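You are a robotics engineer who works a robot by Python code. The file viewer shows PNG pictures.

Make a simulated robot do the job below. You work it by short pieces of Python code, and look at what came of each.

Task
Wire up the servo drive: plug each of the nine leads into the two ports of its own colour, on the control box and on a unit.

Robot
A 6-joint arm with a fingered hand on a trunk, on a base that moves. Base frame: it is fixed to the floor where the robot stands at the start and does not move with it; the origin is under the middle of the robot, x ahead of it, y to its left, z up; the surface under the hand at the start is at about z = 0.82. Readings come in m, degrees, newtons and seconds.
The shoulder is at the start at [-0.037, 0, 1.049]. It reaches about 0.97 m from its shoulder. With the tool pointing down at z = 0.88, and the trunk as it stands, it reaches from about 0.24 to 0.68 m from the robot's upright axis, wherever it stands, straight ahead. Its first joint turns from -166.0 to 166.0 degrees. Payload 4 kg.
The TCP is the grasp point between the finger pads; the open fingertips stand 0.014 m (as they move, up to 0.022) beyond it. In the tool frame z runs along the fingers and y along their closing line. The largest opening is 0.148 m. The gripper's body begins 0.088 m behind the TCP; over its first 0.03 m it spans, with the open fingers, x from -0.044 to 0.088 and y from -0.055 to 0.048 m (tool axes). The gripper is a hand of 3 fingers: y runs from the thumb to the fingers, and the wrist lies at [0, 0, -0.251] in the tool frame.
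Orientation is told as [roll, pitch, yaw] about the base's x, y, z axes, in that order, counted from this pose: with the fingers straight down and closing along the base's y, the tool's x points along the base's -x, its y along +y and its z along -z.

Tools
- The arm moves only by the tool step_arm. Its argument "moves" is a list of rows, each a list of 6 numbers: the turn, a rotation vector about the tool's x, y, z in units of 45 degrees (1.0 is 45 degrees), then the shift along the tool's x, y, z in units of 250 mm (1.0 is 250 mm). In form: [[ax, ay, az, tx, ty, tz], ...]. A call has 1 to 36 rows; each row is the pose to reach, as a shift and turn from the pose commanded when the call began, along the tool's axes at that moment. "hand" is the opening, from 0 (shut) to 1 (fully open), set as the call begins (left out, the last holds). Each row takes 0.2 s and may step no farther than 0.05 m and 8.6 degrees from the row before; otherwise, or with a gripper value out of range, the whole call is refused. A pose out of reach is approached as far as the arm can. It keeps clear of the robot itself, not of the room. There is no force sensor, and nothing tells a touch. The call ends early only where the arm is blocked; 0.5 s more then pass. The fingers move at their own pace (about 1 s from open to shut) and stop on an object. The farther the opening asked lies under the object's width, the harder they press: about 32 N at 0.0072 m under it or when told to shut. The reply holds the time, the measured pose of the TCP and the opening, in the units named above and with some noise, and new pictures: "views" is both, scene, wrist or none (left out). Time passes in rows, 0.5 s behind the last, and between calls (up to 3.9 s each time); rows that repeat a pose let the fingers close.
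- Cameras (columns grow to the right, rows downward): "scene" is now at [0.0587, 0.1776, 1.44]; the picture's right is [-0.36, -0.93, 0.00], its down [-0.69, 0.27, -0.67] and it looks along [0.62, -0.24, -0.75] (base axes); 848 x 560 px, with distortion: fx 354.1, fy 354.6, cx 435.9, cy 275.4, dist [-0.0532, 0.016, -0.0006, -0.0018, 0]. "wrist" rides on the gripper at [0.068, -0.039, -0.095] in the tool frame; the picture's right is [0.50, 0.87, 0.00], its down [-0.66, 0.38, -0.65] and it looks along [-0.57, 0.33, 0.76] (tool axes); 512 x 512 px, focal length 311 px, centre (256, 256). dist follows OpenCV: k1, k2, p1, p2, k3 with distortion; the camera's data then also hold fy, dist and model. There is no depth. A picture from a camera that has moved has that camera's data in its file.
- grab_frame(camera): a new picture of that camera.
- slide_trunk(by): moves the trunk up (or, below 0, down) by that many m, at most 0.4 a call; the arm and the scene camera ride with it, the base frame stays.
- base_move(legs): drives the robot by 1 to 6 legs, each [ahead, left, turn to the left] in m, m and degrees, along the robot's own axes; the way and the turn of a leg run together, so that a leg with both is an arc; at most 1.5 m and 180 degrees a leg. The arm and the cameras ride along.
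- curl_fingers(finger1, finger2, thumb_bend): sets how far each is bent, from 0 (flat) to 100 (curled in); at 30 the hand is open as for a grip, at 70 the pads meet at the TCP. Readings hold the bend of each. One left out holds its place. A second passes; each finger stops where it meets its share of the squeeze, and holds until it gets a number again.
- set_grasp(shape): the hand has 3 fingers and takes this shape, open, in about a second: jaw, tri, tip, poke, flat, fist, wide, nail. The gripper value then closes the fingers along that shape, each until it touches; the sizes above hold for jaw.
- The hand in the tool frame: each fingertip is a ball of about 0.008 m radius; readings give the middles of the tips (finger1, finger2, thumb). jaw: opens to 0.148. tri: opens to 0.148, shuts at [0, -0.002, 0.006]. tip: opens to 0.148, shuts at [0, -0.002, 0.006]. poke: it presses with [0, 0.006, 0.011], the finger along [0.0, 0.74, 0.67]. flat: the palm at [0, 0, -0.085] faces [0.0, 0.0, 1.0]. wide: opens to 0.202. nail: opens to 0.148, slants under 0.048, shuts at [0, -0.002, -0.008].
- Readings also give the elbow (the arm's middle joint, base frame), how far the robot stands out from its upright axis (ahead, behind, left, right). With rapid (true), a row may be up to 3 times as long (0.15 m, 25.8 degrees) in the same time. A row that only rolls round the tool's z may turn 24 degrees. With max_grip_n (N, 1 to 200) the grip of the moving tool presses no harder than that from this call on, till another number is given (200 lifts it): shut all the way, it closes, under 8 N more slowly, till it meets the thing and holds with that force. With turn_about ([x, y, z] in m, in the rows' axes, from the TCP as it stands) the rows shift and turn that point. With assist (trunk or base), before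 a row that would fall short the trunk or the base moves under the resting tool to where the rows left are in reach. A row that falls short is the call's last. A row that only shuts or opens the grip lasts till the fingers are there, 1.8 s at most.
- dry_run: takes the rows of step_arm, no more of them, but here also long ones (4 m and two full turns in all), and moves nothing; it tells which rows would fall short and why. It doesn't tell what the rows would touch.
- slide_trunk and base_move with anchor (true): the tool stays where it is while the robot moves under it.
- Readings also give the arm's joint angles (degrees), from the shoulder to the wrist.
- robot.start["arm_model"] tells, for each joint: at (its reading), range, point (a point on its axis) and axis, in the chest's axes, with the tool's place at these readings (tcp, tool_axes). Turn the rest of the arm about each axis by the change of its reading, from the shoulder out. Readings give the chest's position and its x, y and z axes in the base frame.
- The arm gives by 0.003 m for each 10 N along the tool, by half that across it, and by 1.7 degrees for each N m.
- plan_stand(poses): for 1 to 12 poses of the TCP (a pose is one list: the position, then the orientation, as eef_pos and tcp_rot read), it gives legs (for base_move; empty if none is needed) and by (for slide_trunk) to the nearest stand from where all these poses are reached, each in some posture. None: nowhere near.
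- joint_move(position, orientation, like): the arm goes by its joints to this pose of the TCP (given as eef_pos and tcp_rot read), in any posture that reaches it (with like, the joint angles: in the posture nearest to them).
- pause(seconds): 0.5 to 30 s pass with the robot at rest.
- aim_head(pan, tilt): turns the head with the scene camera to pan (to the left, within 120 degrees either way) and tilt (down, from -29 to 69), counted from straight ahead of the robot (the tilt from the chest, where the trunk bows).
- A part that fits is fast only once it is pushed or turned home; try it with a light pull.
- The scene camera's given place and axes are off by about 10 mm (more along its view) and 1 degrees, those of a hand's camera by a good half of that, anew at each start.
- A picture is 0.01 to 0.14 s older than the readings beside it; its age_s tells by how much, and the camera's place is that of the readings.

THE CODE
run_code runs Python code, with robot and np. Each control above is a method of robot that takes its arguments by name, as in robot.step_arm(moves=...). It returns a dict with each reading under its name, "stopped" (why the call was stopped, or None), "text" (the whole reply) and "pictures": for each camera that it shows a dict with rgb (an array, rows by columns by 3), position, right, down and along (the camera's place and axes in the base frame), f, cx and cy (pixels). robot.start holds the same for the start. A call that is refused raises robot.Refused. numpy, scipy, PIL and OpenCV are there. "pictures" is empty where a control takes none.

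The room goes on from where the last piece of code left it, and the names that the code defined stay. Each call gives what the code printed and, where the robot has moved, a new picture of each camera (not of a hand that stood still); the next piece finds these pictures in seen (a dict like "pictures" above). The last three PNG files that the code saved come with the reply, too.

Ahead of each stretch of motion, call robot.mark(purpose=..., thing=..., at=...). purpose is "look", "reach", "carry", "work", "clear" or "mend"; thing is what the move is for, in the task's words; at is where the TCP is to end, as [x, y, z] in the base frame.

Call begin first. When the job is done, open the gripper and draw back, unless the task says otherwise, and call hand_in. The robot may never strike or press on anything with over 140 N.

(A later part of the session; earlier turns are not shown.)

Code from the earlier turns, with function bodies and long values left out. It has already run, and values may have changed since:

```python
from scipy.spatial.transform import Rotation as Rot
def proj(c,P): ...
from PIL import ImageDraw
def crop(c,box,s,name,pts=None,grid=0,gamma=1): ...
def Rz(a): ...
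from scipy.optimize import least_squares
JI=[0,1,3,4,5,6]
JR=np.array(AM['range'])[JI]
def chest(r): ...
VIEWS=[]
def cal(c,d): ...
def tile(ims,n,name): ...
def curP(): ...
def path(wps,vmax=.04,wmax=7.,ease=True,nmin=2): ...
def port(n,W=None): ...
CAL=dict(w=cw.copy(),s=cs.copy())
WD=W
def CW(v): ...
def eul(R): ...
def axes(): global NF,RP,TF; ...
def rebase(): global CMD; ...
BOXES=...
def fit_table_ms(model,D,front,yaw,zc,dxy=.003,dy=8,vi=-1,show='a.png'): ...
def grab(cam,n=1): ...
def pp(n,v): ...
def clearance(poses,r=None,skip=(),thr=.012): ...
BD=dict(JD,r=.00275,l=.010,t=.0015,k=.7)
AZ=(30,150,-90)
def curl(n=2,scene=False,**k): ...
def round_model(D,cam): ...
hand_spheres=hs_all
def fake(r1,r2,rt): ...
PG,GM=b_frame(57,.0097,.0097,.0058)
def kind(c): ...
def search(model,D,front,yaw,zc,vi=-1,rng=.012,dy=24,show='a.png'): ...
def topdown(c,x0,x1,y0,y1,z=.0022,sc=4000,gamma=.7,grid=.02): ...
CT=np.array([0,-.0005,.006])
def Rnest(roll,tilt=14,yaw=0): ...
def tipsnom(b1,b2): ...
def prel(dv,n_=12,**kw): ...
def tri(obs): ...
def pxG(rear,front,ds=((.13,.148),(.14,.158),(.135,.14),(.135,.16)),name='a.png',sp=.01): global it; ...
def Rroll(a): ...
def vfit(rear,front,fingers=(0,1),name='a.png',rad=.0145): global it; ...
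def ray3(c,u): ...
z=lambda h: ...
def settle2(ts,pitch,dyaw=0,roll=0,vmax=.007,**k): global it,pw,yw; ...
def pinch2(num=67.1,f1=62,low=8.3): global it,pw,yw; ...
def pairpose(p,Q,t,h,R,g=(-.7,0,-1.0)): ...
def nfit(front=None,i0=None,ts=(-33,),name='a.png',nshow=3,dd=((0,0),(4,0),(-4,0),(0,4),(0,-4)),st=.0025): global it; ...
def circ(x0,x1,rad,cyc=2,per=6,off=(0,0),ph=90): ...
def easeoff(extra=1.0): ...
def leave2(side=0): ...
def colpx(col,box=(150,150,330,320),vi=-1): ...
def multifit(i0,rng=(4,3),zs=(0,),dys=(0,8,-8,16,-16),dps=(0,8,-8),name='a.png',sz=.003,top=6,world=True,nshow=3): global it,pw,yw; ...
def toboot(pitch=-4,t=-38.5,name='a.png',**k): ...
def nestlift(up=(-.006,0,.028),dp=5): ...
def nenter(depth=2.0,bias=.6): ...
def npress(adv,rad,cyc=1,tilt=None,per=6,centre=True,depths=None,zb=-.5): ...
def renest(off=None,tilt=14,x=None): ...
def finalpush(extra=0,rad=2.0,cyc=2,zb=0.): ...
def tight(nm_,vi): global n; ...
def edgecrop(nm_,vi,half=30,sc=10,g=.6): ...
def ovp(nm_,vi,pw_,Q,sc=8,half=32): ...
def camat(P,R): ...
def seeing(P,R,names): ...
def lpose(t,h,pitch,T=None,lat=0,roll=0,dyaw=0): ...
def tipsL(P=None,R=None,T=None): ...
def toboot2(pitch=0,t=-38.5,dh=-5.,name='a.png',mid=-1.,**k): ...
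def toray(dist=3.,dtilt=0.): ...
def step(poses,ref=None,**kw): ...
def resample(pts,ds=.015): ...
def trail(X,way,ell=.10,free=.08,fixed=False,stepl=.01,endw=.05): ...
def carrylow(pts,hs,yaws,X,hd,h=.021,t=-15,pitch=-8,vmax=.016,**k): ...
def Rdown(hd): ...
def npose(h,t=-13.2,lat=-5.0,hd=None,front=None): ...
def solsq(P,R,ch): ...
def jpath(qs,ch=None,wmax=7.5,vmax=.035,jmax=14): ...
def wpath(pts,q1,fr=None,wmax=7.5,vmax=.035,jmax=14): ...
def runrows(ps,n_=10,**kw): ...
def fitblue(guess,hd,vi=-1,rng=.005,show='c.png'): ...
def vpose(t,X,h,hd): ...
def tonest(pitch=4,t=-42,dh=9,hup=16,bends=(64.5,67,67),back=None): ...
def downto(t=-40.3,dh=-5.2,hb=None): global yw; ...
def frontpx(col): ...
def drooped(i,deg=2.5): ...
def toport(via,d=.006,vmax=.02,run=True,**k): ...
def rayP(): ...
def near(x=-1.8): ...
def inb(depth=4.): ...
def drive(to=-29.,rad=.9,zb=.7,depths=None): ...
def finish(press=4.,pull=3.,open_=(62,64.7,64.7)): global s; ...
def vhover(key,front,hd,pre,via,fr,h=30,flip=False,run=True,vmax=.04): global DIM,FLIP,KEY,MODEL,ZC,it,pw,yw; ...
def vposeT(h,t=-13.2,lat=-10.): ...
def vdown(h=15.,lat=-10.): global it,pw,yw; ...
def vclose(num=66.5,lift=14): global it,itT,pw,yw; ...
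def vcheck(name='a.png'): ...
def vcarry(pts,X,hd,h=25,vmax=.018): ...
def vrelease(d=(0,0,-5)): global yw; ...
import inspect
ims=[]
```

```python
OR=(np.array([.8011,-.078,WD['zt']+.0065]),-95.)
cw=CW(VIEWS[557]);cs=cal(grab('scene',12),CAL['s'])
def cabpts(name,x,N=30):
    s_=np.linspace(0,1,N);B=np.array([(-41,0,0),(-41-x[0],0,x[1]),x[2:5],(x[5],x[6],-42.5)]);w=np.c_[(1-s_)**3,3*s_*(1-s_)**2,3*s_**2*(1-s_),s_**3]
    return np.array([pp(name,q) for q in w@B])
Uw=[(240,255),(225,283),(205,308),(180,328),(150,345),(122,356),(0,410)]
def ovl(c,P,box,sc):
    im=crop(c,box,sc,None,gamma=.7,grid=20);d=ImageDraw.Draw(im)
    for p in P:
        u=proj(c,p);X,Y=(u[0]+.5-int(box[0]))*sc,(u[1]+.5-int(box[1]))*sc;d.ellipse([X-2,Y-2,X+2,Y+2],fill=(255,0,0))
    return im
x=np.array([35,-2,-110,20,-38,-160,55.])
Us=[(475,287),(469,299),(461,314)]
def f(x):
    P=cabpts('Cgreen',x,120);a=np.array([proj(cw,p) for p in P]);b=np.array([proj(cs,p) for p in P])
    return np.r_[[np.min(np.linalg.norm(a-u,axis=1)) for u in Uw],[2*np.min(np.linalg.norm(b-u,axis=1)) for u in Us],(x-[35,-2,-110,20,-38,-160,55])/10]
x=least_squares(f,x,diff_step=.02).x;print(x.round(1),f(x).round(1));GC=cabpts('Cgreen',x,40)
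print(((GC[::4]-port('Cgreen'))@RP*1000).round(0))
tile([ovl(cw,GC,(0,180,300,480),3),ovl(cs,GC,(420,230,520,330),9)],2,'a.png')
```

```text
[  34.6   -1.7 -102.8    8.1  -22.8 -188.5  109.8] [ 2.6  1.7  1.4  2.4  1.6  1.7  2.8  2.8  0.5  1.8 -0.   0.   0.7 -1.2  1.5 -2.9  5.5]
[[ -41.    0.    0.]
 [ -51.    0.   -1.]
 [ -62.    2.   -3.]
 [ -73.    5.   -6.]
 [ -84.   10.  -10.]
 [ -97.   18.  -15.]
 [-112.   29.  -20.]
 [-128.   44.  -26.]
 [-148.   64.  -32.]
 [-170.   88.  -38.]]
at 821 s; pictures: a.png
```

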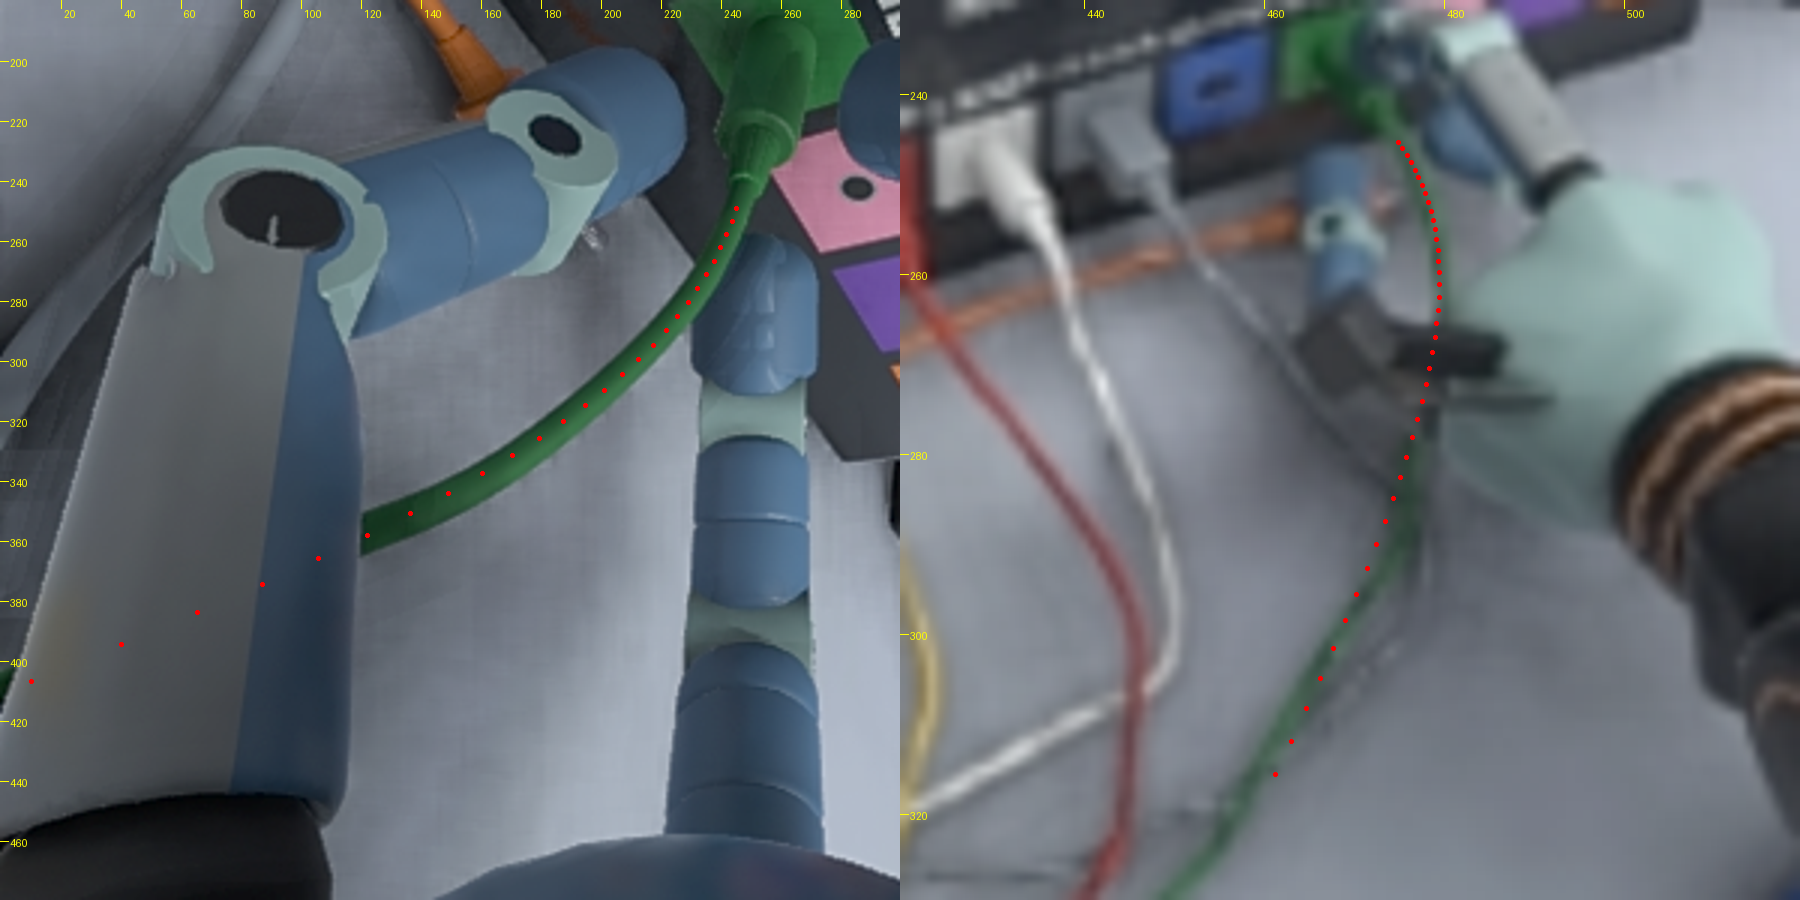

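```python
O0=np.array([WD['x0'],0,WD['zt']]);pO,yO=OR;QO=Rz(yO)
def hclear(tp,R,rr,cab=None):
    C,rad,nm=hand_spheres(fake(*rr));W=tp+C@R.T;Q=(W-O0)@RP
    du=np.min([np.linalg.norm(np.maximum(0,np.maximum(np.array(a)-Q,Q-np.array(b))),axis=1)+np.minimum(0,np.max(np.maximum(np.array(a)-Q,Q-np.array(b)),1)) for a,b in BOXES[4:7]+[BOXES[11]]],0)-rad
    q=Q-[0,WD['s']['Cgreen'],WD['z']-WD['zt']];r_=np.hypot(q[:,1],q[:,2])
    dg=np.minimum(np.hypot(r_,np.maximum(0,-.020-q[:,0]))-.0065,np.hypot(r_,np.maximum(0,-.041-q[:,0]))-.003)-rad
    dc=np.linalg.norm(W[:,None]-GC[None],axis=2).min(1)-rad-.002
    return du*1000,(Q[:,2]-rad)*1000,dg*1000,dc*1000,W,nm
def trial(i,j,x0,wc=1.):
    k=3-i-j
    def f(x):
        R=Rot.from_rotvec(x[3:6]).as_matrix();tp=pO+x[:3]/1000;du,dt,dg,dc,W,nm=hclear(tp,R,x[6:9]);T=(W[[0,6,12]]-pO)@QO*1000;rho=np.hypot(T[:,1],T[:,2]-0)
        a=np.degrees(np.arctan2(T[:,2],T[:,1]*np.array([1 if m==i else -1 for m in range(3)])));n_=np.c_[0*rho,T[:,1]/rho,T[:,2]/rho]
        e=np.array([QO.T@R@Rz(z)@[1,0,0] for z in AZ]);cs=(e*n_).sum(1);m=lambda v:np.maximum(0,v)
        return np.r_[(rho[[i,j]]-14.4)*3,m(15.5-rho[k])*3*(T[k,0]<8),m(T[[i,j],0]+5)*2,m(-20-T[[i,j],0]),(T[i,0]-T[j,0])*.25,a[[i,j]]*.04,m(.75-cs[[i,j]])*8,m(2-du)*2,m(.5-dt)*2,m(3-dg),m(1-dc)*wc,m(8.5-x[6:9]),m(x[6:9]-45)],T,a,cs,(du,dt,dg,dc),nm,R,tp
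    s_=least_squares(lambda x:f(x)[0],x0,x_scale=[3,3,3,.1,.1,.1,3,3,3],max_nfev=60);return s_.cost,s_.x,f(s_.x)
rng=np.random.default_rng(0);RES=[]
for i in range(3):
  for j in range(3):
    if i==j: continue
    B=[]
    for _ in range(7):
        z=np.array([rng.uniform(.2,.7),rng.uniform(.3,.8),-rng.uniform(.5,.9)]);z/=np.linalg.norm(z);d=Rz(AZ[i])@[1,0,0]-Rz(AZ[j])@[1,0,0]
        R=Rot.align_vectors([z,QO[:,1]],[[0,0,1],d/np.linalg.norm(d)],weights=[5,1])[0];x0=np.r_[0,8,10,R.as_rotvec(),16,16,16];B.append(trial(i,j,x0))
    B.sort(key=lambda b:b[0]);c,x,(r_,T,a,cs_,D,nm,R,tp)=B[0];RES.append((c,i,j,x,R,tp))
    print(i,j,'cost %.2f'%c,[round(b[0],1) for b in B],'radii',x[6:].round(1),'z',R[:,2].round(2),'T',T.round(1).tolist(),'elev',a.round(0),'cos',cs_.round(2),[(round(d.min(),1),nm[d.argmin()]) for d in D])
```

```text
0 1 cost 3.51 [np.float64(3.5), np.float64(3.5), np.float64(3.5), np.float64(3.5), np.float64(3.5), np.float64(3.5), np.float64(5.5)] radii [15.4 13.5 17.5] z [ 0.44  0.34 -0.83] T [[-5.0, 8.6, 11.6], [-8.3, -14.3, 1.8], [-29.5, -5.3, 15.9]] elev [53.  7. 72.] cos [0.62 0.68 0.39] [(np.float64(1.9), 'f1dip'), (np.float64(0.3), 'f2tip'), (np.float64(2.9), 'f1dip'), (np.float64(11.2), 'f2mid')]
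0 2 cost 3.04 [np.float64(3.0), np.float64(3.0), np.float64(91.2), np.float64(112.8), np.float64(124.9), np.float64(126.6), np.float64(160.6)] radii [ 9.8 38.3 17.4] z [ 0.46  0.18 -0.87] T [[-19.1, 7.1, 12.6], [23.7, 8.6, 2.5], [-20.0, -14.3, 1.9]] elev [ 61. 164.   8.] cos [0.74 0.16 0.81] [(np.float64(2.0), 'f1pip'), (np.float64(0.4), 'thtip'), (np.float64(3.0), 'f1dip'), (np.float64(0.9), 'thpip')]
1 0 cost 3.04 [np.float64(3.0), np.float64(3.0), np.float64(3.0), np.float64(3.0), np.float64(91.2), np.float64(91.2), np.float64(101.1)] radii [17.4  9.8 33.1] z [ 0.46  0.18 -0.87] T [[-20.0, -14.3, 1.9], [-19.1, 7.1, 12.6], [18.6, 7.6, 3.3]] elev [  8.  61. 157.] cos [0.81 0.74 0.14] [(np.float64(2.0), 'f2pip'), (np.float64(0.4), 'f1tip'), (np.float64(3.0), 'f2dip'), (np.float64(0.9), 'f1pip')]
1 2 cost 3.36 [np.float64(3.4), np.float64(3.4), np.float64(3.4), np.float64(3.4), np.float64(3.4), np.float64(3.4), np.float64(3.4)] radii [17.3 13.6 15.5] z [ 0.42  0.28 -0.86] T [[-29.4, -1.3, 15.6], [-5.0, 8.9, 11.3], [-8.1, -14.3, 1.9]] elev [85. 52.  7.] cos [0.35 0.59 0.74] [(np.float64(1.9), 'f2dip'), (np.float64(0.4), 'thtip'), (np.float64(2.8), 'f2dip'), (np.float64(7.4), 'thmid')]
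2 0 cost 3.36 [np.float64(3.4), np.float64(3.4), np.float64(3.4), np.float64(3.4), np.float64(3.4), np.float64(3.4), np.float64(3.4)] radii [15.5 16.9 13.6] z [ 0.42  0.28 -0.86] T [[-8.1, -14.3, 1.9], [-29.0, -1.3, 15.4], [-5.0, 8.9, 11.3]] elev [ 7. 85. 52.] cos [0.74 0.35 0.59] [(np.float64(1.9), 'thdip'), (np.float64(0.4), 'f1tip'), (np.float64(2.8), 'thdip'), (np.float64(7.4), 'f1mid')]
2 1 cost 3.26 [np.float64(3.3), np.float64(3.3), np.float64(16.1), np.float64(16.1), np.float64(16.1), np.float64(88.9), np.float64(91.2)] radii [24.9 14.7 12.4] z [ 0.48  0.14 -0.87] T [[11.3, 0.4, 3.4], [-20.0, -14.3, 1.9], [-19.6, 6.5, 12.9]] elev [97.  8. 63.] cos [-0.13  0.76  0.75] [(np.float64(2.0), 'thdip'), (np.float64(0.4), 'f2tip'), (np.float64(3.0), 'thdip'), (np.float64(5.4), 'f2pip')]
at 821 s; pictures: none, as the robot has not moved
```

```python
def trial(i,j,x0,wc=.6,tmax=-3.5,one=False):
    k=3-i-j
    def f(x):
        R=Rot.from_rotvec(x[3:6]).as_matrix();tp=pO+x[:3]/1000;du,dt,dg,dc,W,nm=hclear(tp,R,x[6:9]);T=(W[[0,6,12]]-pO)@QO*1000;rho=np.hypot(T[:,1],T[:,2]-0)
        for d in ((-.001,-.008,0),(-.003,-.018,0),(-.006,-.032,0)):
            D=hclear(tp+d,R,x[6:9]);dg=np.minimum(dg,D[2]);dc=np.minimum(dc,D[3])
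        a=np.degrees(np.arctan2(T[:,2],T[:,1]*np.array([1 if m==i else -1 for m in range(3)])));n_=np.c_[0*rho,T[:,1]/rho,T[:,2]/rho]
        e=np.array([QO.T@R@Rz(z)@[1,0,0] for z in AZ]);cs=(e*n_).sum(1);m=lambda v:np.maximum(0,v)
        return np.r_[(rho[[i,j]]-14.4)*3,m(15.5-np.hypot(rho[k],m(T[k,0])*1.5))*3,m(T[[i,j],0]-tmax)*2,m(-20-T[[i,j],0]),(T[i,0]-T[j,0])*.25,a[[i,j]]*.04,m(.75-cs[[i,j]])*6,m(2-du)*2,m(.5-dt)*2,m(2.5-dg),m(1-dc)*wc,m(8.5-x[6:9]),m(x[6:9]-45)],T,a,cs,(du,dt,dg,dc),nm,R,tp
    s_=least_squares(lambda x:f(x)[0],x0,x_scale=[3,3,3,.1,.1,.1,3,3,3],max_nfev=50);return s_.cost,s_.x,f(s_.x)
RES=[]
for i in range(3):
  for j in range(3):
    if i==j: continue
    B=[]
    for _ in range(5):
        z=np.array([rng.uniform(.3,.6),rng.uniform(.4,.9),-rng.uniform(.4,.8)]);z/=np.linalg.norm(z);d=Rz(AZ[i])@[1,0,0]-Rz(AZ[j])@[1,0,0]
        R=Rot.align_vectors([z,QO[:,1]],[[0,0,1],d/np.linalg.norm(d)],weights=[5,1])[0];x0=np.r_[-3,0,12,R.as_rotvec(),16,16,16];B.append(trial(i,j,x0))
    B.sort(key=lambda b:b[0]);c,x,(r_,T,a,cs_,D,nm,R,tp)=B[0];RES.append((c,i,j,x,R,tp))
    print(i,j,'cost %.2f'%c,[round(float(b[0]),1) for b in B],'radii',x[6:].round(1),'z',R[:,2].round(2),'T',T.round(1).tolist(),'elev',a.round(0),'cos',cs_.round(2),[(round(float(d.min()),1),nm[d.argmin()]) for d in D])
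```

```text
0 1 cost 2.98 [3.0, 3.0, 3.0, 49.6, 74.8] radii [15.5 13.1 30.7] z [ 0.43  0.29 -0.85] T [[-3.5, 8.4, 11.7], [-6.1, -14.3, 1.9], [-40.5, -7.1, 18.6]] elev [54.  7. 69.] cos [0.64 0.67 0.33] [(2.0, 'f1dip'), (0.4, 'f2tip'), (2.4, 'f1dip'), (3.7, 'thdist')]
0 2 cost 51.80 [51.8, 51.8, 51.8, 51.8, 51.8] radii [ 2.7  7.9 24.1] z [ 0.4   0.8  -0.44] T [[-1.4, 8.9, 12.0], [3.8, 13.0, 5.1], [-5.3, -14.2, 1.9]] elev [ 53. 159.   8.] cos [0.9  0.37 0.88] [(1.8, 'f2dip'), (-0.6, 'f2dip'), (-3.5, 'f1dip'), (13.8, 'f1dip')]
1 0 cost 54.25 [54.2, 55.2, 55.2, 55.2, 74.6] radii [14.7  7.1 13.7] z [ 0.48  0.44 -0.76] T [[-11.7, -9.7, 10.9], [-0.9, 6.0, 13.1], [9.9, -2.7, 1.3]] elev [48. 65. 25.] cos [ 0.51  0.82 -0.07] [(1.7, 'f2pip'), (-0.2, 'thtip'), (-3.5, 'f2dip'), (-5.6, 'f1mid')]
1 2 cost 2.73 [2.7, 14.6, 68.3, 68.3, 73.8] radii [45.  10.6 18.3] z [ 0.39  0.14 -0.91] T [[-53.8, 8.5, 20.4], [-3.5, 9.2, 11.1], [-5.6, -14.3, 1.9]] elev [113.  50.   8.] cos [0.28 0.58 0.81] [(2.0, 'f2pip'), (0.4, 'thtip'), (2.4, 'f2dip'), (2.3, 'thpip')]
2 0 cost 2.73 [2.7, 47.7, 64.7, 69.5, 90.6] radii [18.2 35.9 10.7] z [ 0.39  0.14 -0.91] T [[-5.7, -14.3, 1.9], [-45.2, 7.0, 18.1], [-3.5, 9.2, 11.1]] elev [  8. 111.  50.] cos [0.81 0.28 0.58] [(1.9, 'thpip'), (0.4, 'f1tip'), (2.4, 'thdip'), (2.2, 'f1pip')]
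2 1 cost 17.78 [17.8, 17.8, 18.4, 68.1, 74.5] radii [ 8.3  6.5 20.3] z [ 0.46  0.39 -0.8 ] T [[-6.7, -15.2, 1.5], [-16.9, -12.0, 8.6], [-3.3, 7.8, 12.0]] elev [ 5. 36. 57.] cos [0.54 0.42 0.71] [(1.8, 'thdip'), (-0.0, 'f1tip'), (1.7, 'thdip'), (-1.7, 'f2mid')]
at 821 s; pictures: none, as the robot has not moved
```

```python
X0=resample(np.array([(.802,-.065),(.806,-.02),(.802,.04),(.795,.10),(.78,.17),(.768,.30),(.768,.40),(.774,.485)]))
def plot(shapes,name='a.png',bg=None,x0=.34,x1=.90,y0=-.75,y1=.55,sc=1100):
    im=topdown(bg,x0,x1,y0,y1,z=.005,sc=sc,grid=.05);d=ImageDraw.Draw(im)
    for k,X in enumerate(shapes):
        col=[(255,0,0),(0,255,0),(0,120,255),(255,255,0),(255,0,255),(0,255,255),(255,255,255)][k%7];U=[((y1-y)*sc,(x1-x)*sc) for x,y in X];d.line(U,fill=col,width=2);d.ellipse([U[0][0]-4,U[0][1]-4,U[0][0]+4,U[0][1]+4],fill=col)
    im.save(name)
cands=[i for i,v in enumerate(VIEWS) if v['s'] is not None];print(cands[-12:],cands[:8])
bg=cal(VIEWS[cands[0]]['s'],CAL['s'])
way=[(.74,-.22),(.69,-.42),(.60,-.56),(.48,-.57),(.40,-.54),(.485,-.50)]
out=trail(X0,way,.09,free=.1);print([(round(a),X[-1].round(3)) for a,X in out]);plot([X for a,X in out],bg=bg)
way=[(.74,-.22),(.62,-.36),(.48,-.46),(.39,-.52),(.41,-.55),(.485,-.51)]
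out=trail(X0,way,.09,free=.1);print([(round(a),X[-1].round(3)) for a,X in out]);plot([X for a,X in out],'b.png',bg=bg)
```

```text
[241, 267, 268, 278, 279, 295, 304, 330, 341, 397, 431, 432] [0, 1, 2, 3, 4, 5, 6, 8]
[(-97, array([0.774, 0.332])), (-99, array([0.764, 0.128])), (-109, array([ 0.744, -0.026])), (-131, array([ 0.733, -0.086])), (-146, array([ 0.727, -0.112])), (142, array([ 0.727, -0.111]))]
[(-97, array([0.774, 0.332])), (-111, array([0.766, 0.172])), (-124, array([0.734, 0.03 ])), (-129, array([ 0.696, -0.06 ])), (-116, array([ 0.69 , -0.073])), (-36, array([ 0.69 , -0.072]))]
at 821 s; pictures: a.png, b.png
```

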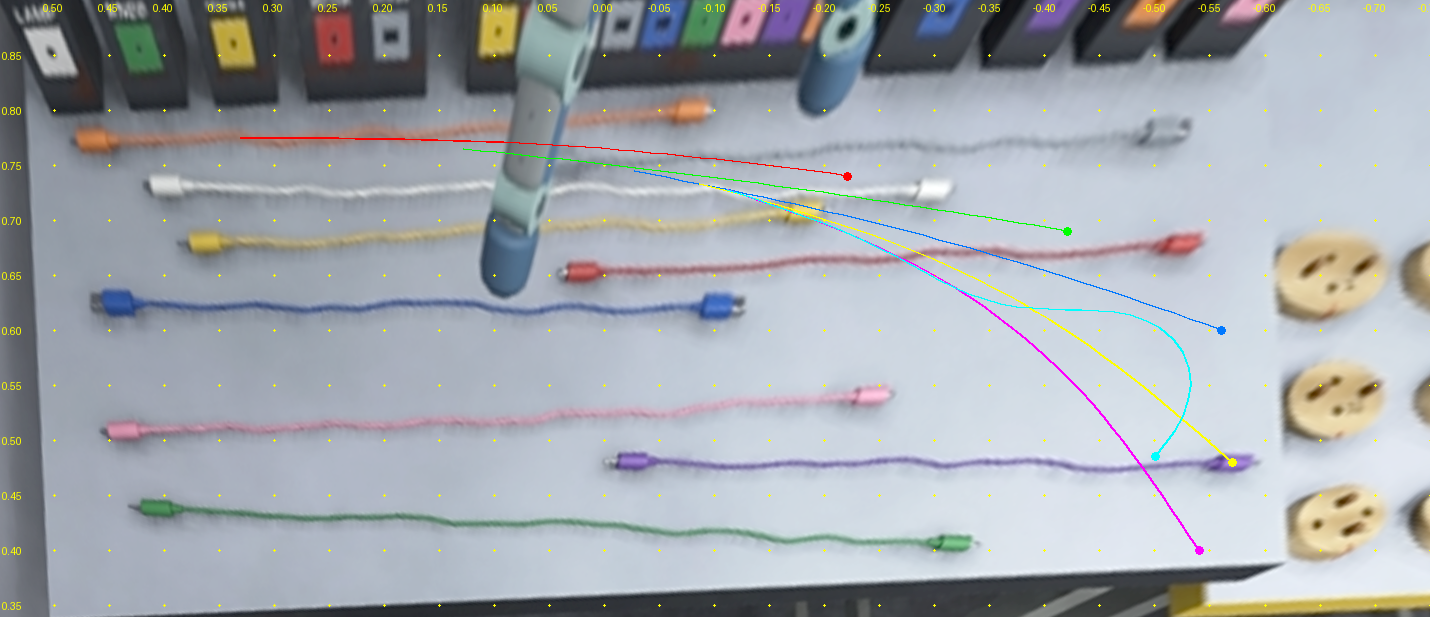

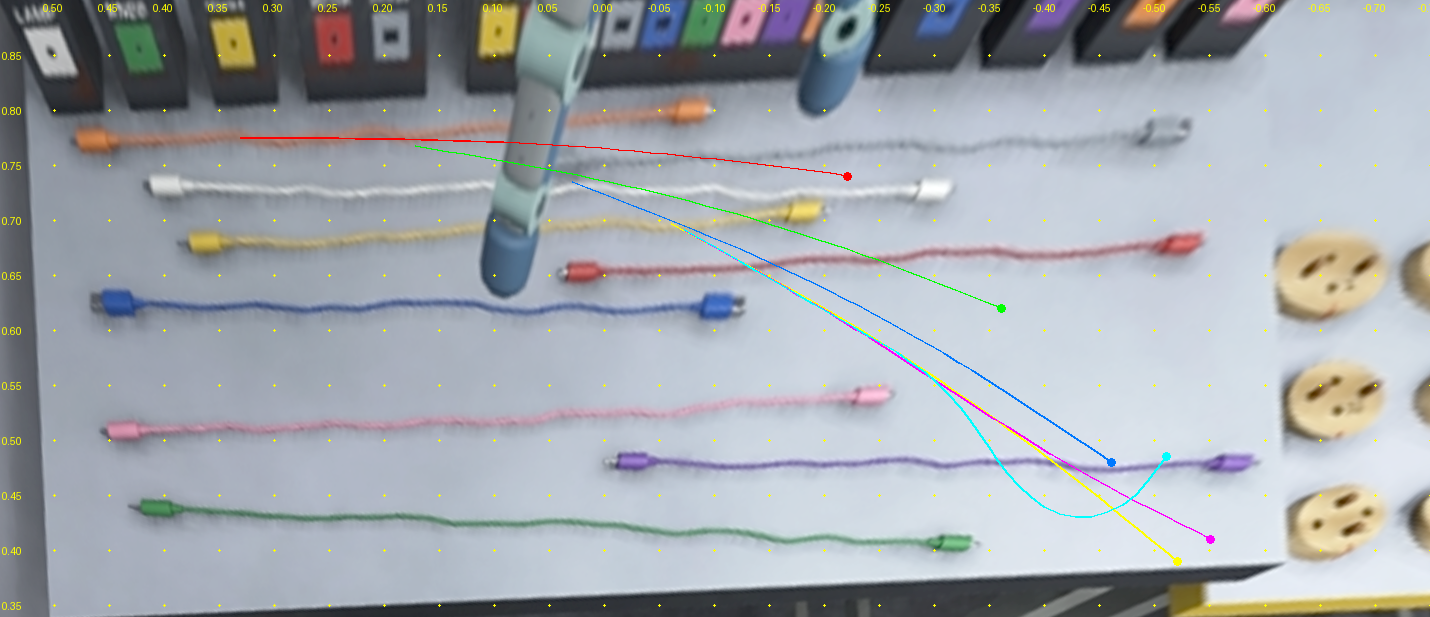

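```python
def trial(i,j,x0,wc=.6,tmax=-3.5,rmax=72):
    k=3-i-j
    def f(x):
        R=Rot.from_rotvec(x[3:6]).as_matrix();tp=pO+x[:3]/1000;du,dt,dg,dc,W,nm=hclear(tp,R,x[6:9]);T=(W[[0,6,12]]-pO)@QO*1000;rho=np.hypot(T[:,1],T[:,2]-0)
        # swept along -y: whatever is left of the green plug must pass over or under it
        W2=W.copy();W2[:,1]=np.minimum(W[:,1],port('Cgreen')[1]-.001);rad=hand_spheres(fake(*x[6:9]))[1];q=(W2-port('Cgreen'))@RP;r_=np.hypot(q[:,1],q[:,2])
        dg=(np.minimum(np.hypot(r_,np.maximum(0,-.020-q[:,0]))-.0065,np.hypot(r_,np.maximum(0,-.041-q[:,0]))-.003)-rad)*1000
        D=W[:,None]-GC[None];D[...,1]=np.minimum(D[...,1],0);dc=(np.linalg.norm(D,axis=2).min(1)-rad-.002)*1000
        a=np.degrees(np.arctan2(T[:,2],T[:,1]*np.array([1 if m==i else -1 for m in range(3)])));n_=np.c_[0*rho,T[:,1]/rho,T[:,2]/rho]
        e=np.array([QO.T@R@Rz(z)@[1,0,0] for z in AZ]);cs=(e*n_).sum(1);m=lambda v:np.maximum(0,v)
        return np.r_[(rho[[i,j]]-14.4)*3,m(15.5-np.hypot(rho[k],m(T[k,0])*1.5))*3,m(T[[i,j],0]-tmax)*2,m(-20-T[[i,j],0]),(T[i,0]-T[j,0])*.25,a[[i,j]]*.04,m(.75-cs[[i,j]])*4,m(2-du)*2,m(.5-dt)*2,m(2.-dg),m(1-dc)*wc,m(8.5-x[6:9]),m(x[6:9]-rmax)],T,a,cs,(du,dt,dg,dc),nm,R,tp
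    s_=least_squares(lambda x:f(x)[0],x0,x_scale=[3,3,3,.1,.1,.1,3,3,3],max_nfev=60);return s_.cost,s_.x,f(s_.x)
RES=[]
for i in range(3):
  for j in range(3):
    if i==j: continue
    B=[]
    for m_ in range(8):
        z=np.array([rng.uniform(.3,.6),rng.uniform(.4,.9),-rng.uniform(.3,.8)]);z/=np.linalg.norm(z);d=Rz(AZ[i])@[1,0,0]-Rz(AZ[j])@[1,0,0]
        R=Rot.align_vectors([z,QO[:,1]],[[0,0,1],d/np.linalg.norm(d)],weights=[5,1])[0];x0=np.r_[-3,0,12,R.as_rotvec(),16,16,16];x0[6+3-i-j]=(16,70)[m_%2];B.append(trial(i,j,x0))
    B.sort(key=lambda b:b[0]);c,x,(r_,T,a,cs_,D,nm,R,tp)=B[0];RES.append((c,i,j,x,R,tp))
    print(i,j,'cost %.2f'%c,[round(float(b[0]),1) for b in B],'radii',x[6:].round(1),'z',R[:,2].round(2),'T',T.round(1).tolist(),'elev',a.round(0),'cos',cs_.round(2),[(round(float(d.min()),1),nm[d.argmin()]) for d in D])
```

```text
0 1 cost 3.17 [3.2, 3.2, 3.2, 3.2, 84.5, 84.5, 84.6, 84.6] radii [14.  14.8 72. ] z [ 0.44  0.52 -0.73] T [[-3.5, 8.5, 11.6], [-6.8, -14.3, 1.9], [-70.1, -10.7, 51.5]] elev [54.  8. 78.] cos [0.54 0.65 0.57] [(1.9, 'f1dip'), (0.4, 'f2tip'), (2.0, 'thtip'), (6.9, 'thtip')]
0 2 cost 26.90 [26.9, 26.9, 26.9, 48.3, 48.4, 48.4, 48.4, 94.9] radii [20.1  8.3  6.4] z [ 0.46  0.37 -0.81] T [[-3.2, 7.6, 12.1], [-5.9, -15.2, 1.5], [-16.2, -12.2, 8.4]] elev [58.  6. 35.] cos [0.71 0.53 0.42] [(1.8, 'f1dip'), (0.0, 'f2tip'), (-0.3, 'thdip'), (-6.0, 'thmid')]
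1 0 cost 26.90 [26.9, 26.9, 26.9, 26.9, 26.9, 51.4, 51.4, 51.4] radii [ 6.4 20.1  8.3] z [ 0.46  0.37 -0.81] T [[-16.2, -12.2, 8.4], [-3.2, 7.6, 12.1], [-5.9, -15.2, 1.5]] elev [35. 58.  6.] cos [0.42 0.71 0.54] [(1.8, 'f2dip'), (0.0, 'thtip'), (-0.3, 'f1dip'), (-6.0, 'f1mid')]
1 2 cost 3.14 [3.1, 3.1, 3.1, 3.2, 81.9, 82.2, 83.0, 83.6] radii [72.  10.6 18.7] z [ 0.41  0.51 -0.76] T [[-67.5, 6.8, 55.0], [-3.5, 9.6, 10.8], [-7.4, -14.3, 1.9]] elev [97. 48.  8.] cos [0.61 0.45 0.76] [(2.0, 'f2dip'), (0.4, 'thtip'), (2.0, 'f1tip'), (12.7, 'thmid')]
2 0 cost 3.14 [3.1, 3.2, 3.2, 3.4, 81.7, 81.7, 83.0, 83.4] radii [18.7 72.  10.6] z [ 0.41  0.51 -0.76] T [[-7.4, -14.3, 1.9], [-67.5, 6.8, 55.0], [-3.5, 9.6, 10.8]] elev [ 8. 97. 48.] cos [0.76 0.61 0.45] [(2.0, 'thdip'), (0.4, 'f1tip'), (2.0, 'f2tip'), (12.7, 'f1mid')]
2 1 cost 26.90 [26.9, 26.9, 26.9, 71.5, 72.2, 100.6, 108.5, 155.0] radii [ 8.3  6.4 20.1] z [ 0.46  0.37 -0.81] T [[-5.9, -15.2, 1.5], [-16.2, -12.2, 8.4], [-3.2, 7.6, 12.1]] elev [ 6. 35. 58.] cos [0.53 0.42 0.71] [(1.8, 'thdip'), (0.0, 'f1tip'), (-0.3, 'f2dip'), (-6.0, 'f2mid')]
at 821 s; pictures: none, as the robot has not moved
```

```python
c,i,j,xV,RV,tpV=[r for r in RES if r[1]==1 and r[2]==2][0];print(xV.round(2),eul(RV@GM.T))
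r=VIEWS[-1]['r'];ch0=chest(r);b0=np.array(r['robot x, y, heading'])
def chB(b): 
    Q=Rz(b[2]-b0[2]);return Q@(ch0[0]-[b0[0],b0[1],0])+[b[0],b[1],0],Q@ch0[1]
B2=np.array([.085,-.20,0.]);PV_=tpV+RV@PG
for nm_,P,R in [('V',PV_,RV),('hover',PV_+[-.035,-.07,.06],RV),('dragged',PV_+[-.07,-.15,0],Rz(-10)@RV)]:
    print(nm_,[q.round(0).tolist() for q in solsq(P,R,ch0)],'|',[q.round(0).tolist() for q in solsq(P,R,chB(B2))])
for nm_ in ('Upink','Uorange','Upurple','Ublue','Corange','Cblue'):
    R=Rnest(-3,10);P=pp(nm_,(-29,0,0))+R@(PG-CT);print(nm_,[q.round(0).tolist() for q in solsq(P,R,chB(B2))])
for X,hd in [((.73,-.22),-105),((.73,-.22),75),((.5,-.5),-120),((.5,-.5),60),((.38,-.55),-90),((.38,-.55),90),((.485,-.5),-20),((.485,-.5),160),((.69,-.09),60),((.69,-.09),-120)]:
    print(X,hd,[q.round(0).tolist() for q in solsq(np.r_[X,.835],Rdown(hd),chB(B2))])
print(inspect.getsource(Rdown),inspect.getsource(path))
```

```text
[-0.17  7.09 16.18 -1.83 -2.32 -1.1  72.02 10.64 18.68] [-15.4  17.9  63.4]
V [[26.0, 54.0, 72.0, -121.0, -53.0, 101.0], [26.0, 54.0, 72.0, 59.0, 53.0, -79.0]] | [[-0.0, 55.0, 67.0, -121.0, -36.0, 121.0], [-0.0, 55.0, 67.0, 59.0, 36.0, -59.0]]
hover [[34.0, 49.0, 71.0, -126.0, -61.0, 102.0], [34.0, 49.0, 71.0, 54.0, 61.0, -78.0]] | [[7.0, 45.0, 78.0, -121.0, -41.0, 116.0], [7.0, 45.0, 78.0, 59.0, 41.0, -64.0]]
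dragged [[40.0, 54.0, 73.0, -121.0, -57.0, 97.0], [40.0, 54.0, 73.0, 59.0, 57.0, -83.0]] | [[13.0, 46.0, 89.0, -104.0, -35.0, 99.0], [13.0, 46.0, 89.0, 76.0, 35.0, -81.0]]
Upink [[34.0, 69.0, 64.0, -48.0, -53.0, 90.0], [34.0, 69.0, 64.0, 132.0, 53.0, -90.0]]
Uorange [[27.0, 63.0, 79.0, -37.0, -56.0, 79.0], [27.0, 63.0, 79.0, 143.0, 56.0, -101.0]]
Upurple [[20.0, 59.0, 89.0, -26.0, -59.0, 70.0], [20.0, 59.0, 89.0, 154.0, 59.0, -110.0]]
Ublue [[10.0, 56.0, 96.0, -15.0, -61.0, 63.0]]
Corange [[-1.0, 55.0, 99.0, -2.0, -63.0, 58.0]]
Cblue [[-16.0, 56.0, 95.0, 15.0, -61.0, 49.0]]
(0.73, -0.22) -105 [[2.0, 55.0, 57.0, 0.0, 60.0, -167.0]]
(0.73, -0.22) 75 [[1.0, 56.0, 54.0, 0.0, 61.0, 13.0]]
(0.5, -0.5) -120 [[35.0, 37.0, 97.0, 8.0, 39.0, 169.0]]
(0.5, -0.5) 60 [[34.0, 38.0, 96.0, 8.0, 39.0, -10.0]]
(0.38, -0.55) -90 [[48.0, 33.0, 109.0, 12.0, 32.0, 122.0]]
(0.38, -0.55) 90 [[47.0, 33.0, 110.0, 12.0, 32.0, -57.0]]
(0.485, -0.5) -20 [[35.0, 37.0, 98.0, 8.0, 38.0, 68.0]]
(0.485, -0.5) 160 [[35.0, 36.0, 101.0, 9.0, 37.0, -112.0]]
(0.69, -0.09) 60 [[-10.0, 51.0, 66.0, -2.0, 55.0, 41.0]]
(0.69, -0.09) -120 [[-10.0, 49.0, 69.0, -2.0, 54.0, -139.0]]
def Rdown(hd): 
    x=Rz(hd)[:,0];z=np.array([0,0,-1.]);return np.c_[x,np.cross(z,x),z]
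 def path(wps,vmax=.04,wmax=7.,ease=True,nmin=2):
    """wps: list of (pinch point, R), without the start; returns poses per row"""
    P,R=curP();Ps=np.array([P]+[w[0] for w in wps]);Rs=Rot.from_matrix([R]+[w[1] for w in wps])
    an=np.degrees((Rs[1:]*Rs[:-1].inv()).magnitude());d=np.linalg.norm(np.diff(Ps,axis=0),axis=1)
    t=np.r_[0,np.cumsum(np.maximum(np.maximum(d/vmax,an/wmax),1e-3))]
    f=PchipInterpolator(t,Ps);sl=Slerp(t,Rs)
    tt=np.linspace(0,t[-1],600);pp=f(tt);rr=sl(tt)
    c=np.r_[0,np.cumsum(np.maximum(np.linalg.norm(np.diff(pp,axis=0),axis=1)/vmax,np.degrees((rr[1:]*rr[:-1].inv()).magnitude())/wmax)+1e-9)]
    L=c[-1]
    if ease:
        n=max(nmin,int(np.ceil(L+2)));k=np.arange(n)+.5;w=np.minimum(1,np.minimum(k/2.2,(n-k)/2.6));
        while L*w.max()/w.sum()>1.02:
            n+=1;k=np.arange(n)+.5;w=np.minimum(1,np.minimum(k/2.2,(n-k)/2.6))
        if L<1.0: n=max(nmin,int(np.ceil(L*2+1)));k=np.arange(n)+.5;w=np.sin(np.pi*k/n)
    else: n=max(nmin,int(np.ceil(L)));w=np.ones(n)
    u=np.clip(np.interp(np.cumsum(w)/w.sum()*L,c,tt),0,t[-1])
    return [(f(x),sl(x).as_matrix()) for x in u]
at 821 s; pictures: none, as the robot has not moved
```

```python
KEY='orangeR';MODEL,DIM,ZC=kind('orange');pw,yw=pO.copy(),yO
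H1=PV_+[-.022,-.070,.030];S=[q for q in solsq(H1,RV,ch0) if q[4]>0];print(S)
pre=[p for p,_ in leave2(0)];print(pre)
ps,Q=wpath(pre+[np.array([.745,-.115,.945]),H1+[-.012,-.004,.02],H1],S[0],fr=[0,0,.04,.45,.93,1],vmax=.035);o=clearance(ps)
def cabdist(ps,r,C_):
    C,rad,nm=hand_spheres(r);D=np.array([np.linalg.norm((P+(C-PG)@R.T)[:,None]-C_[None],axis=2).min(1)-rad-.002 for P,R in ps]);k,j=np.unravel_index(D.argmin(),D.shape);return round(D.min()*1000,1),nm[j],int(k)
print(cabdist(ps,VIEWS[-1]['r'],GC));ro=fake(72,14.6,23)
ap=[(H1+(PV_-H1)*np.array([f**.7,f,min(1,f*1.5)]),RV) for f in np.linspace(0,1,15)];clearance(ap,r=ro);print(cabdist(ap,ro,GC))
```

```text
[array([ 32.7174,  53.4203,  67.4204,  54.7049,  60.4414, -78.253 ])]
[array([ 0.788 , -0.0754,  0.8696]), array([ 0.782 , -0.0756,  0.8856]), array([ 0.763 , -0.0765,  0.9136])]
20 rows; q min [ 16.  24.  67. -26. -74. -78.] max [ 33.  53. 123.  55.  60.  63.]
clearance mm: {'Cgreen': (6.1, 'thtip', 0)}
(np.float64(3.7), 'thprox', 0)
clearance mm: {'unit': (-0.7, 'f2dip', 14), 'table': (-1.8, 'thtip', 10), 'Cgrey': (2.4, 'f1tip', 14), 'Cgreen': (11.2, 'f2dist', 14)}
(np.float64(14.3), 'thmid', 14)
at 821 s; pictures: none, as the robot has not moved
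```

```python
def fV(x,tmax=-4.5):
    i,j=1,2;R=Rot.from_rotvec(x[3:6]).as_matrix();tp=pO+x[:3]/1000;du,dt,dg,dc,W,nm=hclear(tp,R,x[6:9]);T=(W[[0,6,12]]-pO)@QO*1000;rho=np.hypot(T[:,1],T[:,2])
    W2=W.copy();W2[:,1]=np.minimum(W[:,1],port('Cgreen')[1]-.001);rad=hand_spheres(fake(*x[6:9]))[1];q=(W2-port('Cgreen'))@RP;r_=np.hypot(q[:,1],q[:,2])
    dg=(np.minimum(np.hypot(r_,np.maximum(0,-.020-q[:,0]))-.0065,np.hypot(r_,np.maximum(0,-.041-q[:,0]))-.003)-rad)*1000
    dt2=hclear(tp,R,x[6:9]+[0,0,2.2])[1];a=np.degrees(np.arctan2(T[:,2],T[:,1]*[1,1,-1]));m=lambda v:np.maximum(0,v)
    return np.r_[(rho[[i,j]]-14.4)*3,m(T[[i,j],0]-tmax)*2,(T[i,0]-T[j,0])*.25,a[[i,j]]*.04,m(2-du)*2,m(.5-dt2)*2,m(2.-dg[6:]),m(7-dg[:6]),m(9.5-x[6:9]),m(x[6:9]-80)],T,a,(du,dt,dg,dc),nm,R,tp
xV=least_squares(lambda x:fV(x)[0],xV,x_scale=[3,3,3,.1,.1,.1,3,3,3]).x;_,T,a,D,nm,RV,tpV=fV(xV);PV_=tpV+RV@PG
print(xV[6:].round(1),T.round(1).tolist(),a.round(0),[(round(float(d.min()),1),nm[d.argmin()]) for d in D],eul(RV@GM.T));clearance([(PV_,RV)],r=fake(*xV[6:]))
H1=PV_+[-.015,-.050,.018];S=[q for q in solsq(H1,RV,ch0) if q[4]>0];print(S)
ps,Q=wpath(pre+[np.array([.745,-.11,.94]),H1+[-.016,-.006,.022],H1],S[0],fr=[0,0,.04,.45,.93,1],vmax=.035);o=clearance(ps);print(cabdist(ps,VIEWS[-1]['r'],GC));clearance(ps[-1:],r=fake(*xV[6:]))
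assert all(v[0]>.002 for v in o.values())
robot.mark(purpose='reach',thing='orange lead plug',at=[float(x) for x in tpV]);runrows(ps,n_=1,max_grip_n=5)
bend=lambda R:70-(R-8.2)/1.85
curl(finger1=bend(xV[6]),finger2=bend(xV[7]),thumb_bend=bend(xV[8]+2.2),n=10);print(VIEWS[-1]['r']['fingertips'])
```

```text
[72.3  9.5 18.5] [[-64.7, 7.2, 60.1], [-4.5, 8.8, 11.4], [-8.2, -14.1, 3.1]] [83. 52. 12.] [(2.0, 'f2pip'), (1.6, 'thtip'), (7.0, 'f1tip'), (12.8, 'thmid')] [-13.2  14.4  64.4]
clearance mm: {'unit': (2.0, 'f2pip', 0), 'table': (1.6, 'thtip', 0), 'Cgrey': (8.2, 'f1tip', 0), 'Cgreen': (9.2, 'f2dist', 0)}
[array([ 31.6816,  56.0669,  65.3588,  57.0721,  62.7864, -77.4301])]
20 rows; q min [ 15.  25.  65. -26. -74. -77.] max [ 32.  56. 123.  57.  63.  63.]
clearance mm: {'Cgreen': (6.1, 'thtip', 0)}
(np.float64(3.8), 'thprox', 0)
clearance mm: {}
miss [-2.6 -0.5 -1.4] [ 0.3  0.1 -0.4] [31.9, 55.8, 0.0, 66.3, 57.4, 62.6, -77.7] fingers [62.0, 64.0, 64.0] 0.022 [[21.0, 11.4, 6.0], [-17.5, 9.6, 6.0], [-0.2, -19.599999999999998, 5.8999999999999995]]
locate 559 {'Cpurple': 28, 'Cgreen': 6, 'Cgrey': 32, 'Corange': 8, 'Cblue': 43, 'Cpink': 33, 'Cwhite': 9} [ 0.55 -0.35 -0.44] [0.   0.03 0.04] 0.06
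bend [54.0, 67.0, 63.0] tips [[25.4, -0.5, 32.5], [-0.7, -13.1, -1.2], [-3.6, 18.2, -4.9]] lag [-2.6 -0.2 -1.2]
[[0.0311, 0.0185, 0.0094], [-0.0119, 0.0082, 0.0059], [-0.0004, -0.0212, 0.0055]]
at 827 s; pictures: scene, wrist
```

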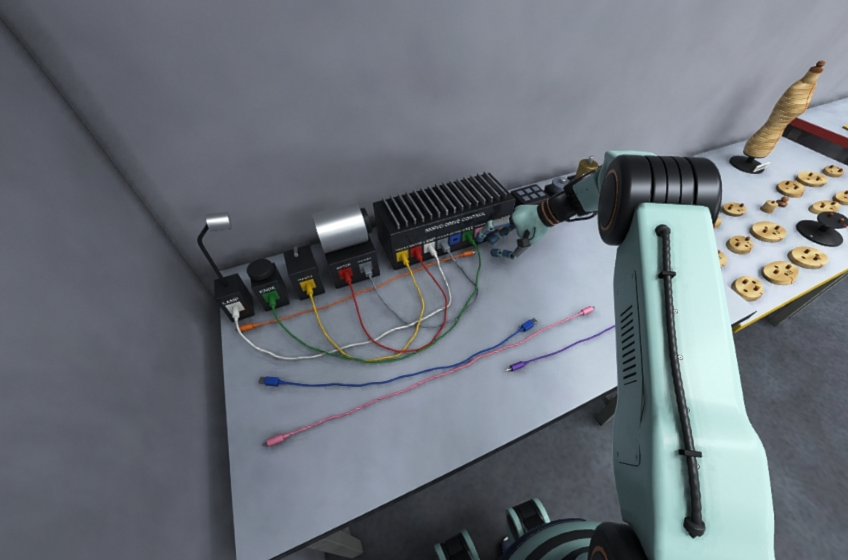

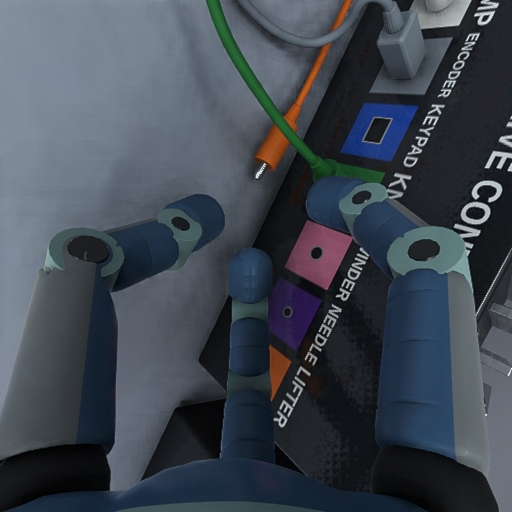

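```python
r=robot.grab_frame(camera='wrist');print({k:r.get(k) for k in ('bend','fingertips','clock')},r.keys())
pw,yw,it=search(MODEL,DIM,pO[:2],yO,ZC,rng=.004,dy=4)
```

```text
{'bend': None, 'fingertips': None, 'clock': None} dict_keys(['stopped', 'text', 'taken', 'pictures'])
found [ 0.8015 -0.0782  0.8274] -93.6 off guess [ 0.4 -0.2] 1.4 scores [49, 49, 49, 49, 49] med 0.22
at 827 s; pictures: a.png
```

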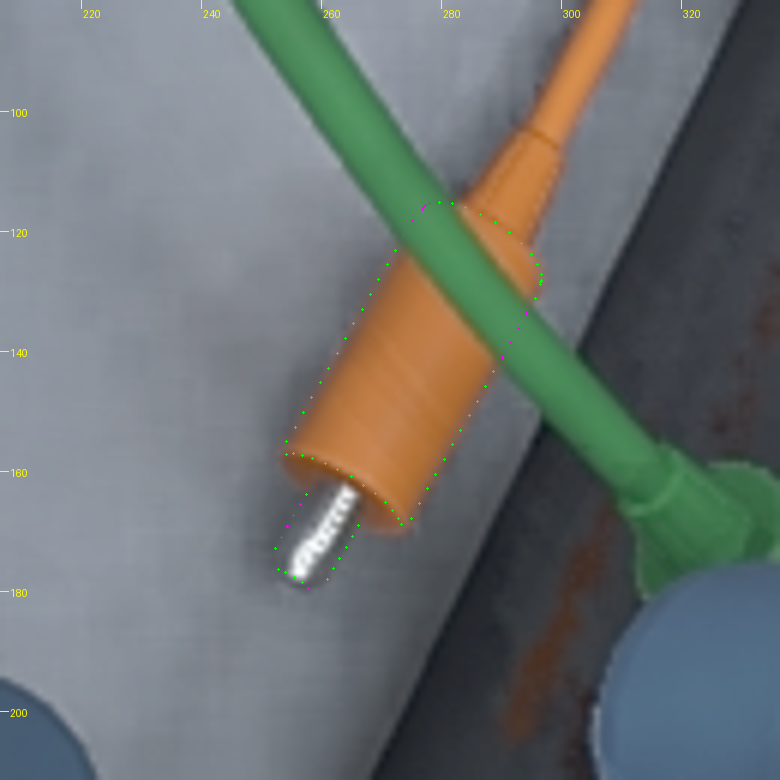

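```python
pO,yO=pw.copy(),yw;QO=Rz(yO)
rebase();runrows([(PV_+[-.012,-.046,.014],RV),(PV_+[-.010,-.042,.011],RV)],n_=1,max_grip_n=8)
curl(finger1=bend(73),finger2=bend(xV[7]),thumb_bend=bend(xV[8]+2.2),n=10);print(VIEWS[-1]['r']['fingertips'],tipsL())
clearance([(PV_,RV)])
```

```text
miss [ 0.5 -0.9  0.6] [ 0.3  0.3 -0.1] [31.0, 56.8, 0.0, 64.9, 57.4, 62.3, -77.0] fingers [45.0, 69.0, 63.0] 0.0515 [[46.5, 26.9, 10.5], [-8.9, 5.2, 5.8999999999999995], [-0.4, -21.2, 5.5]]
locate 561 {'Cpurple': 24, 'Cgreen': 30, 'Cgrey': 32, 'Cblue': 37, 'Cpink': 44, 'Cwhite': 9} [-1.32 -0.55 -0.21] [0.05 0.04 0.05] 0.09
bend [36.0, 69.0, 63.0] tips [[41.3, 0.2, 61.8], [-0.1, -9.0, -0.3], [-3.6, 18.2, -4.9]] lag [ 0.5 -0.9  0.6]
[[0.0603, 0.0346, 0.0068], [-0.0089, 0.0052, 0.0059], [-0.0004, -0.0212, 0.0055]] [[-19.5   1.8  76.1]
 [ 39.5   2.3  29.4]
 [ 35.5 -23.5  20.1]]
clearance mm: {'unit': (1.6, 'f2pip', 0), 'table': (0.3, 'thtip', 0), 'Cgrey': (6.9, 'f1tip', 0), 'Cgreen': (9.5, 'f2dist', 0)}
at 829 s; pictures: scene, wrist
```

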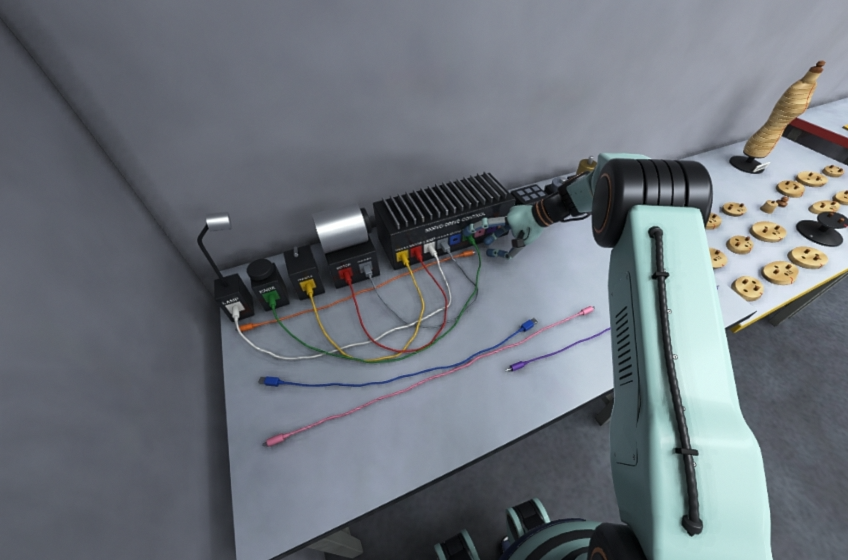

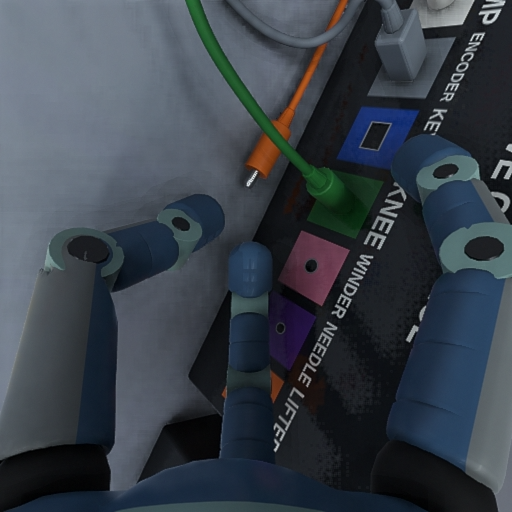

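```python
T=tipsL();d=np.array([-5.,9.0,19.3])-T[1];print(d)
rows=[tuple(d*[.12,.15,.2]),tuple(d*[.35,.5,.6]),tuple(d*[.62,.85,.88]),tuple(d*[.85,1,.95]),tuple(d*[.97,1,.98]),tuple(d)]
P,R=curP();ps=[(P+Rz(yw)@np.array(q)/1000,R) for q in rows];clearance(ps);print(cabdist(ps,VIEWS[-1]['r'],GC))
rebase();prel(rows,n_=10,max_grip_n=5);pw,yw,it=fit_table_ms(MODEL,DIM,pw[:2],yw,ZC,dxy=.001,dy=3);print(tipsL())
```

```text
[-44.5   6.7 -10.1]
clearance mm: {'unit': (1.5, 'f2pip', 5), 'table': (2.0, 'thtip', 5), 'Cgrey': (8.0, 'f1tip', 5), 'Cgreen': (7.8, 'f2dist', 5)}
(np.float64(11.9), 'thmid', 5)
moved [-44.7   6.1 -10.7] asked [-44.5   6.7 -10.1] h [68.1 18.8  9.4]
on table [ 0.8014 -0.0783  0.8275] -93.4 scores [34, 34, 34, 34, 34, 34, 34] sd [0.09 0.18] 0.5
[[-65.9   8.1  68.1]
 [ -5.3   8.6  18.8]
 [ -9.4 -17.2   9.4]]
at 831 s; pictures: scene, wrist, a.png
```

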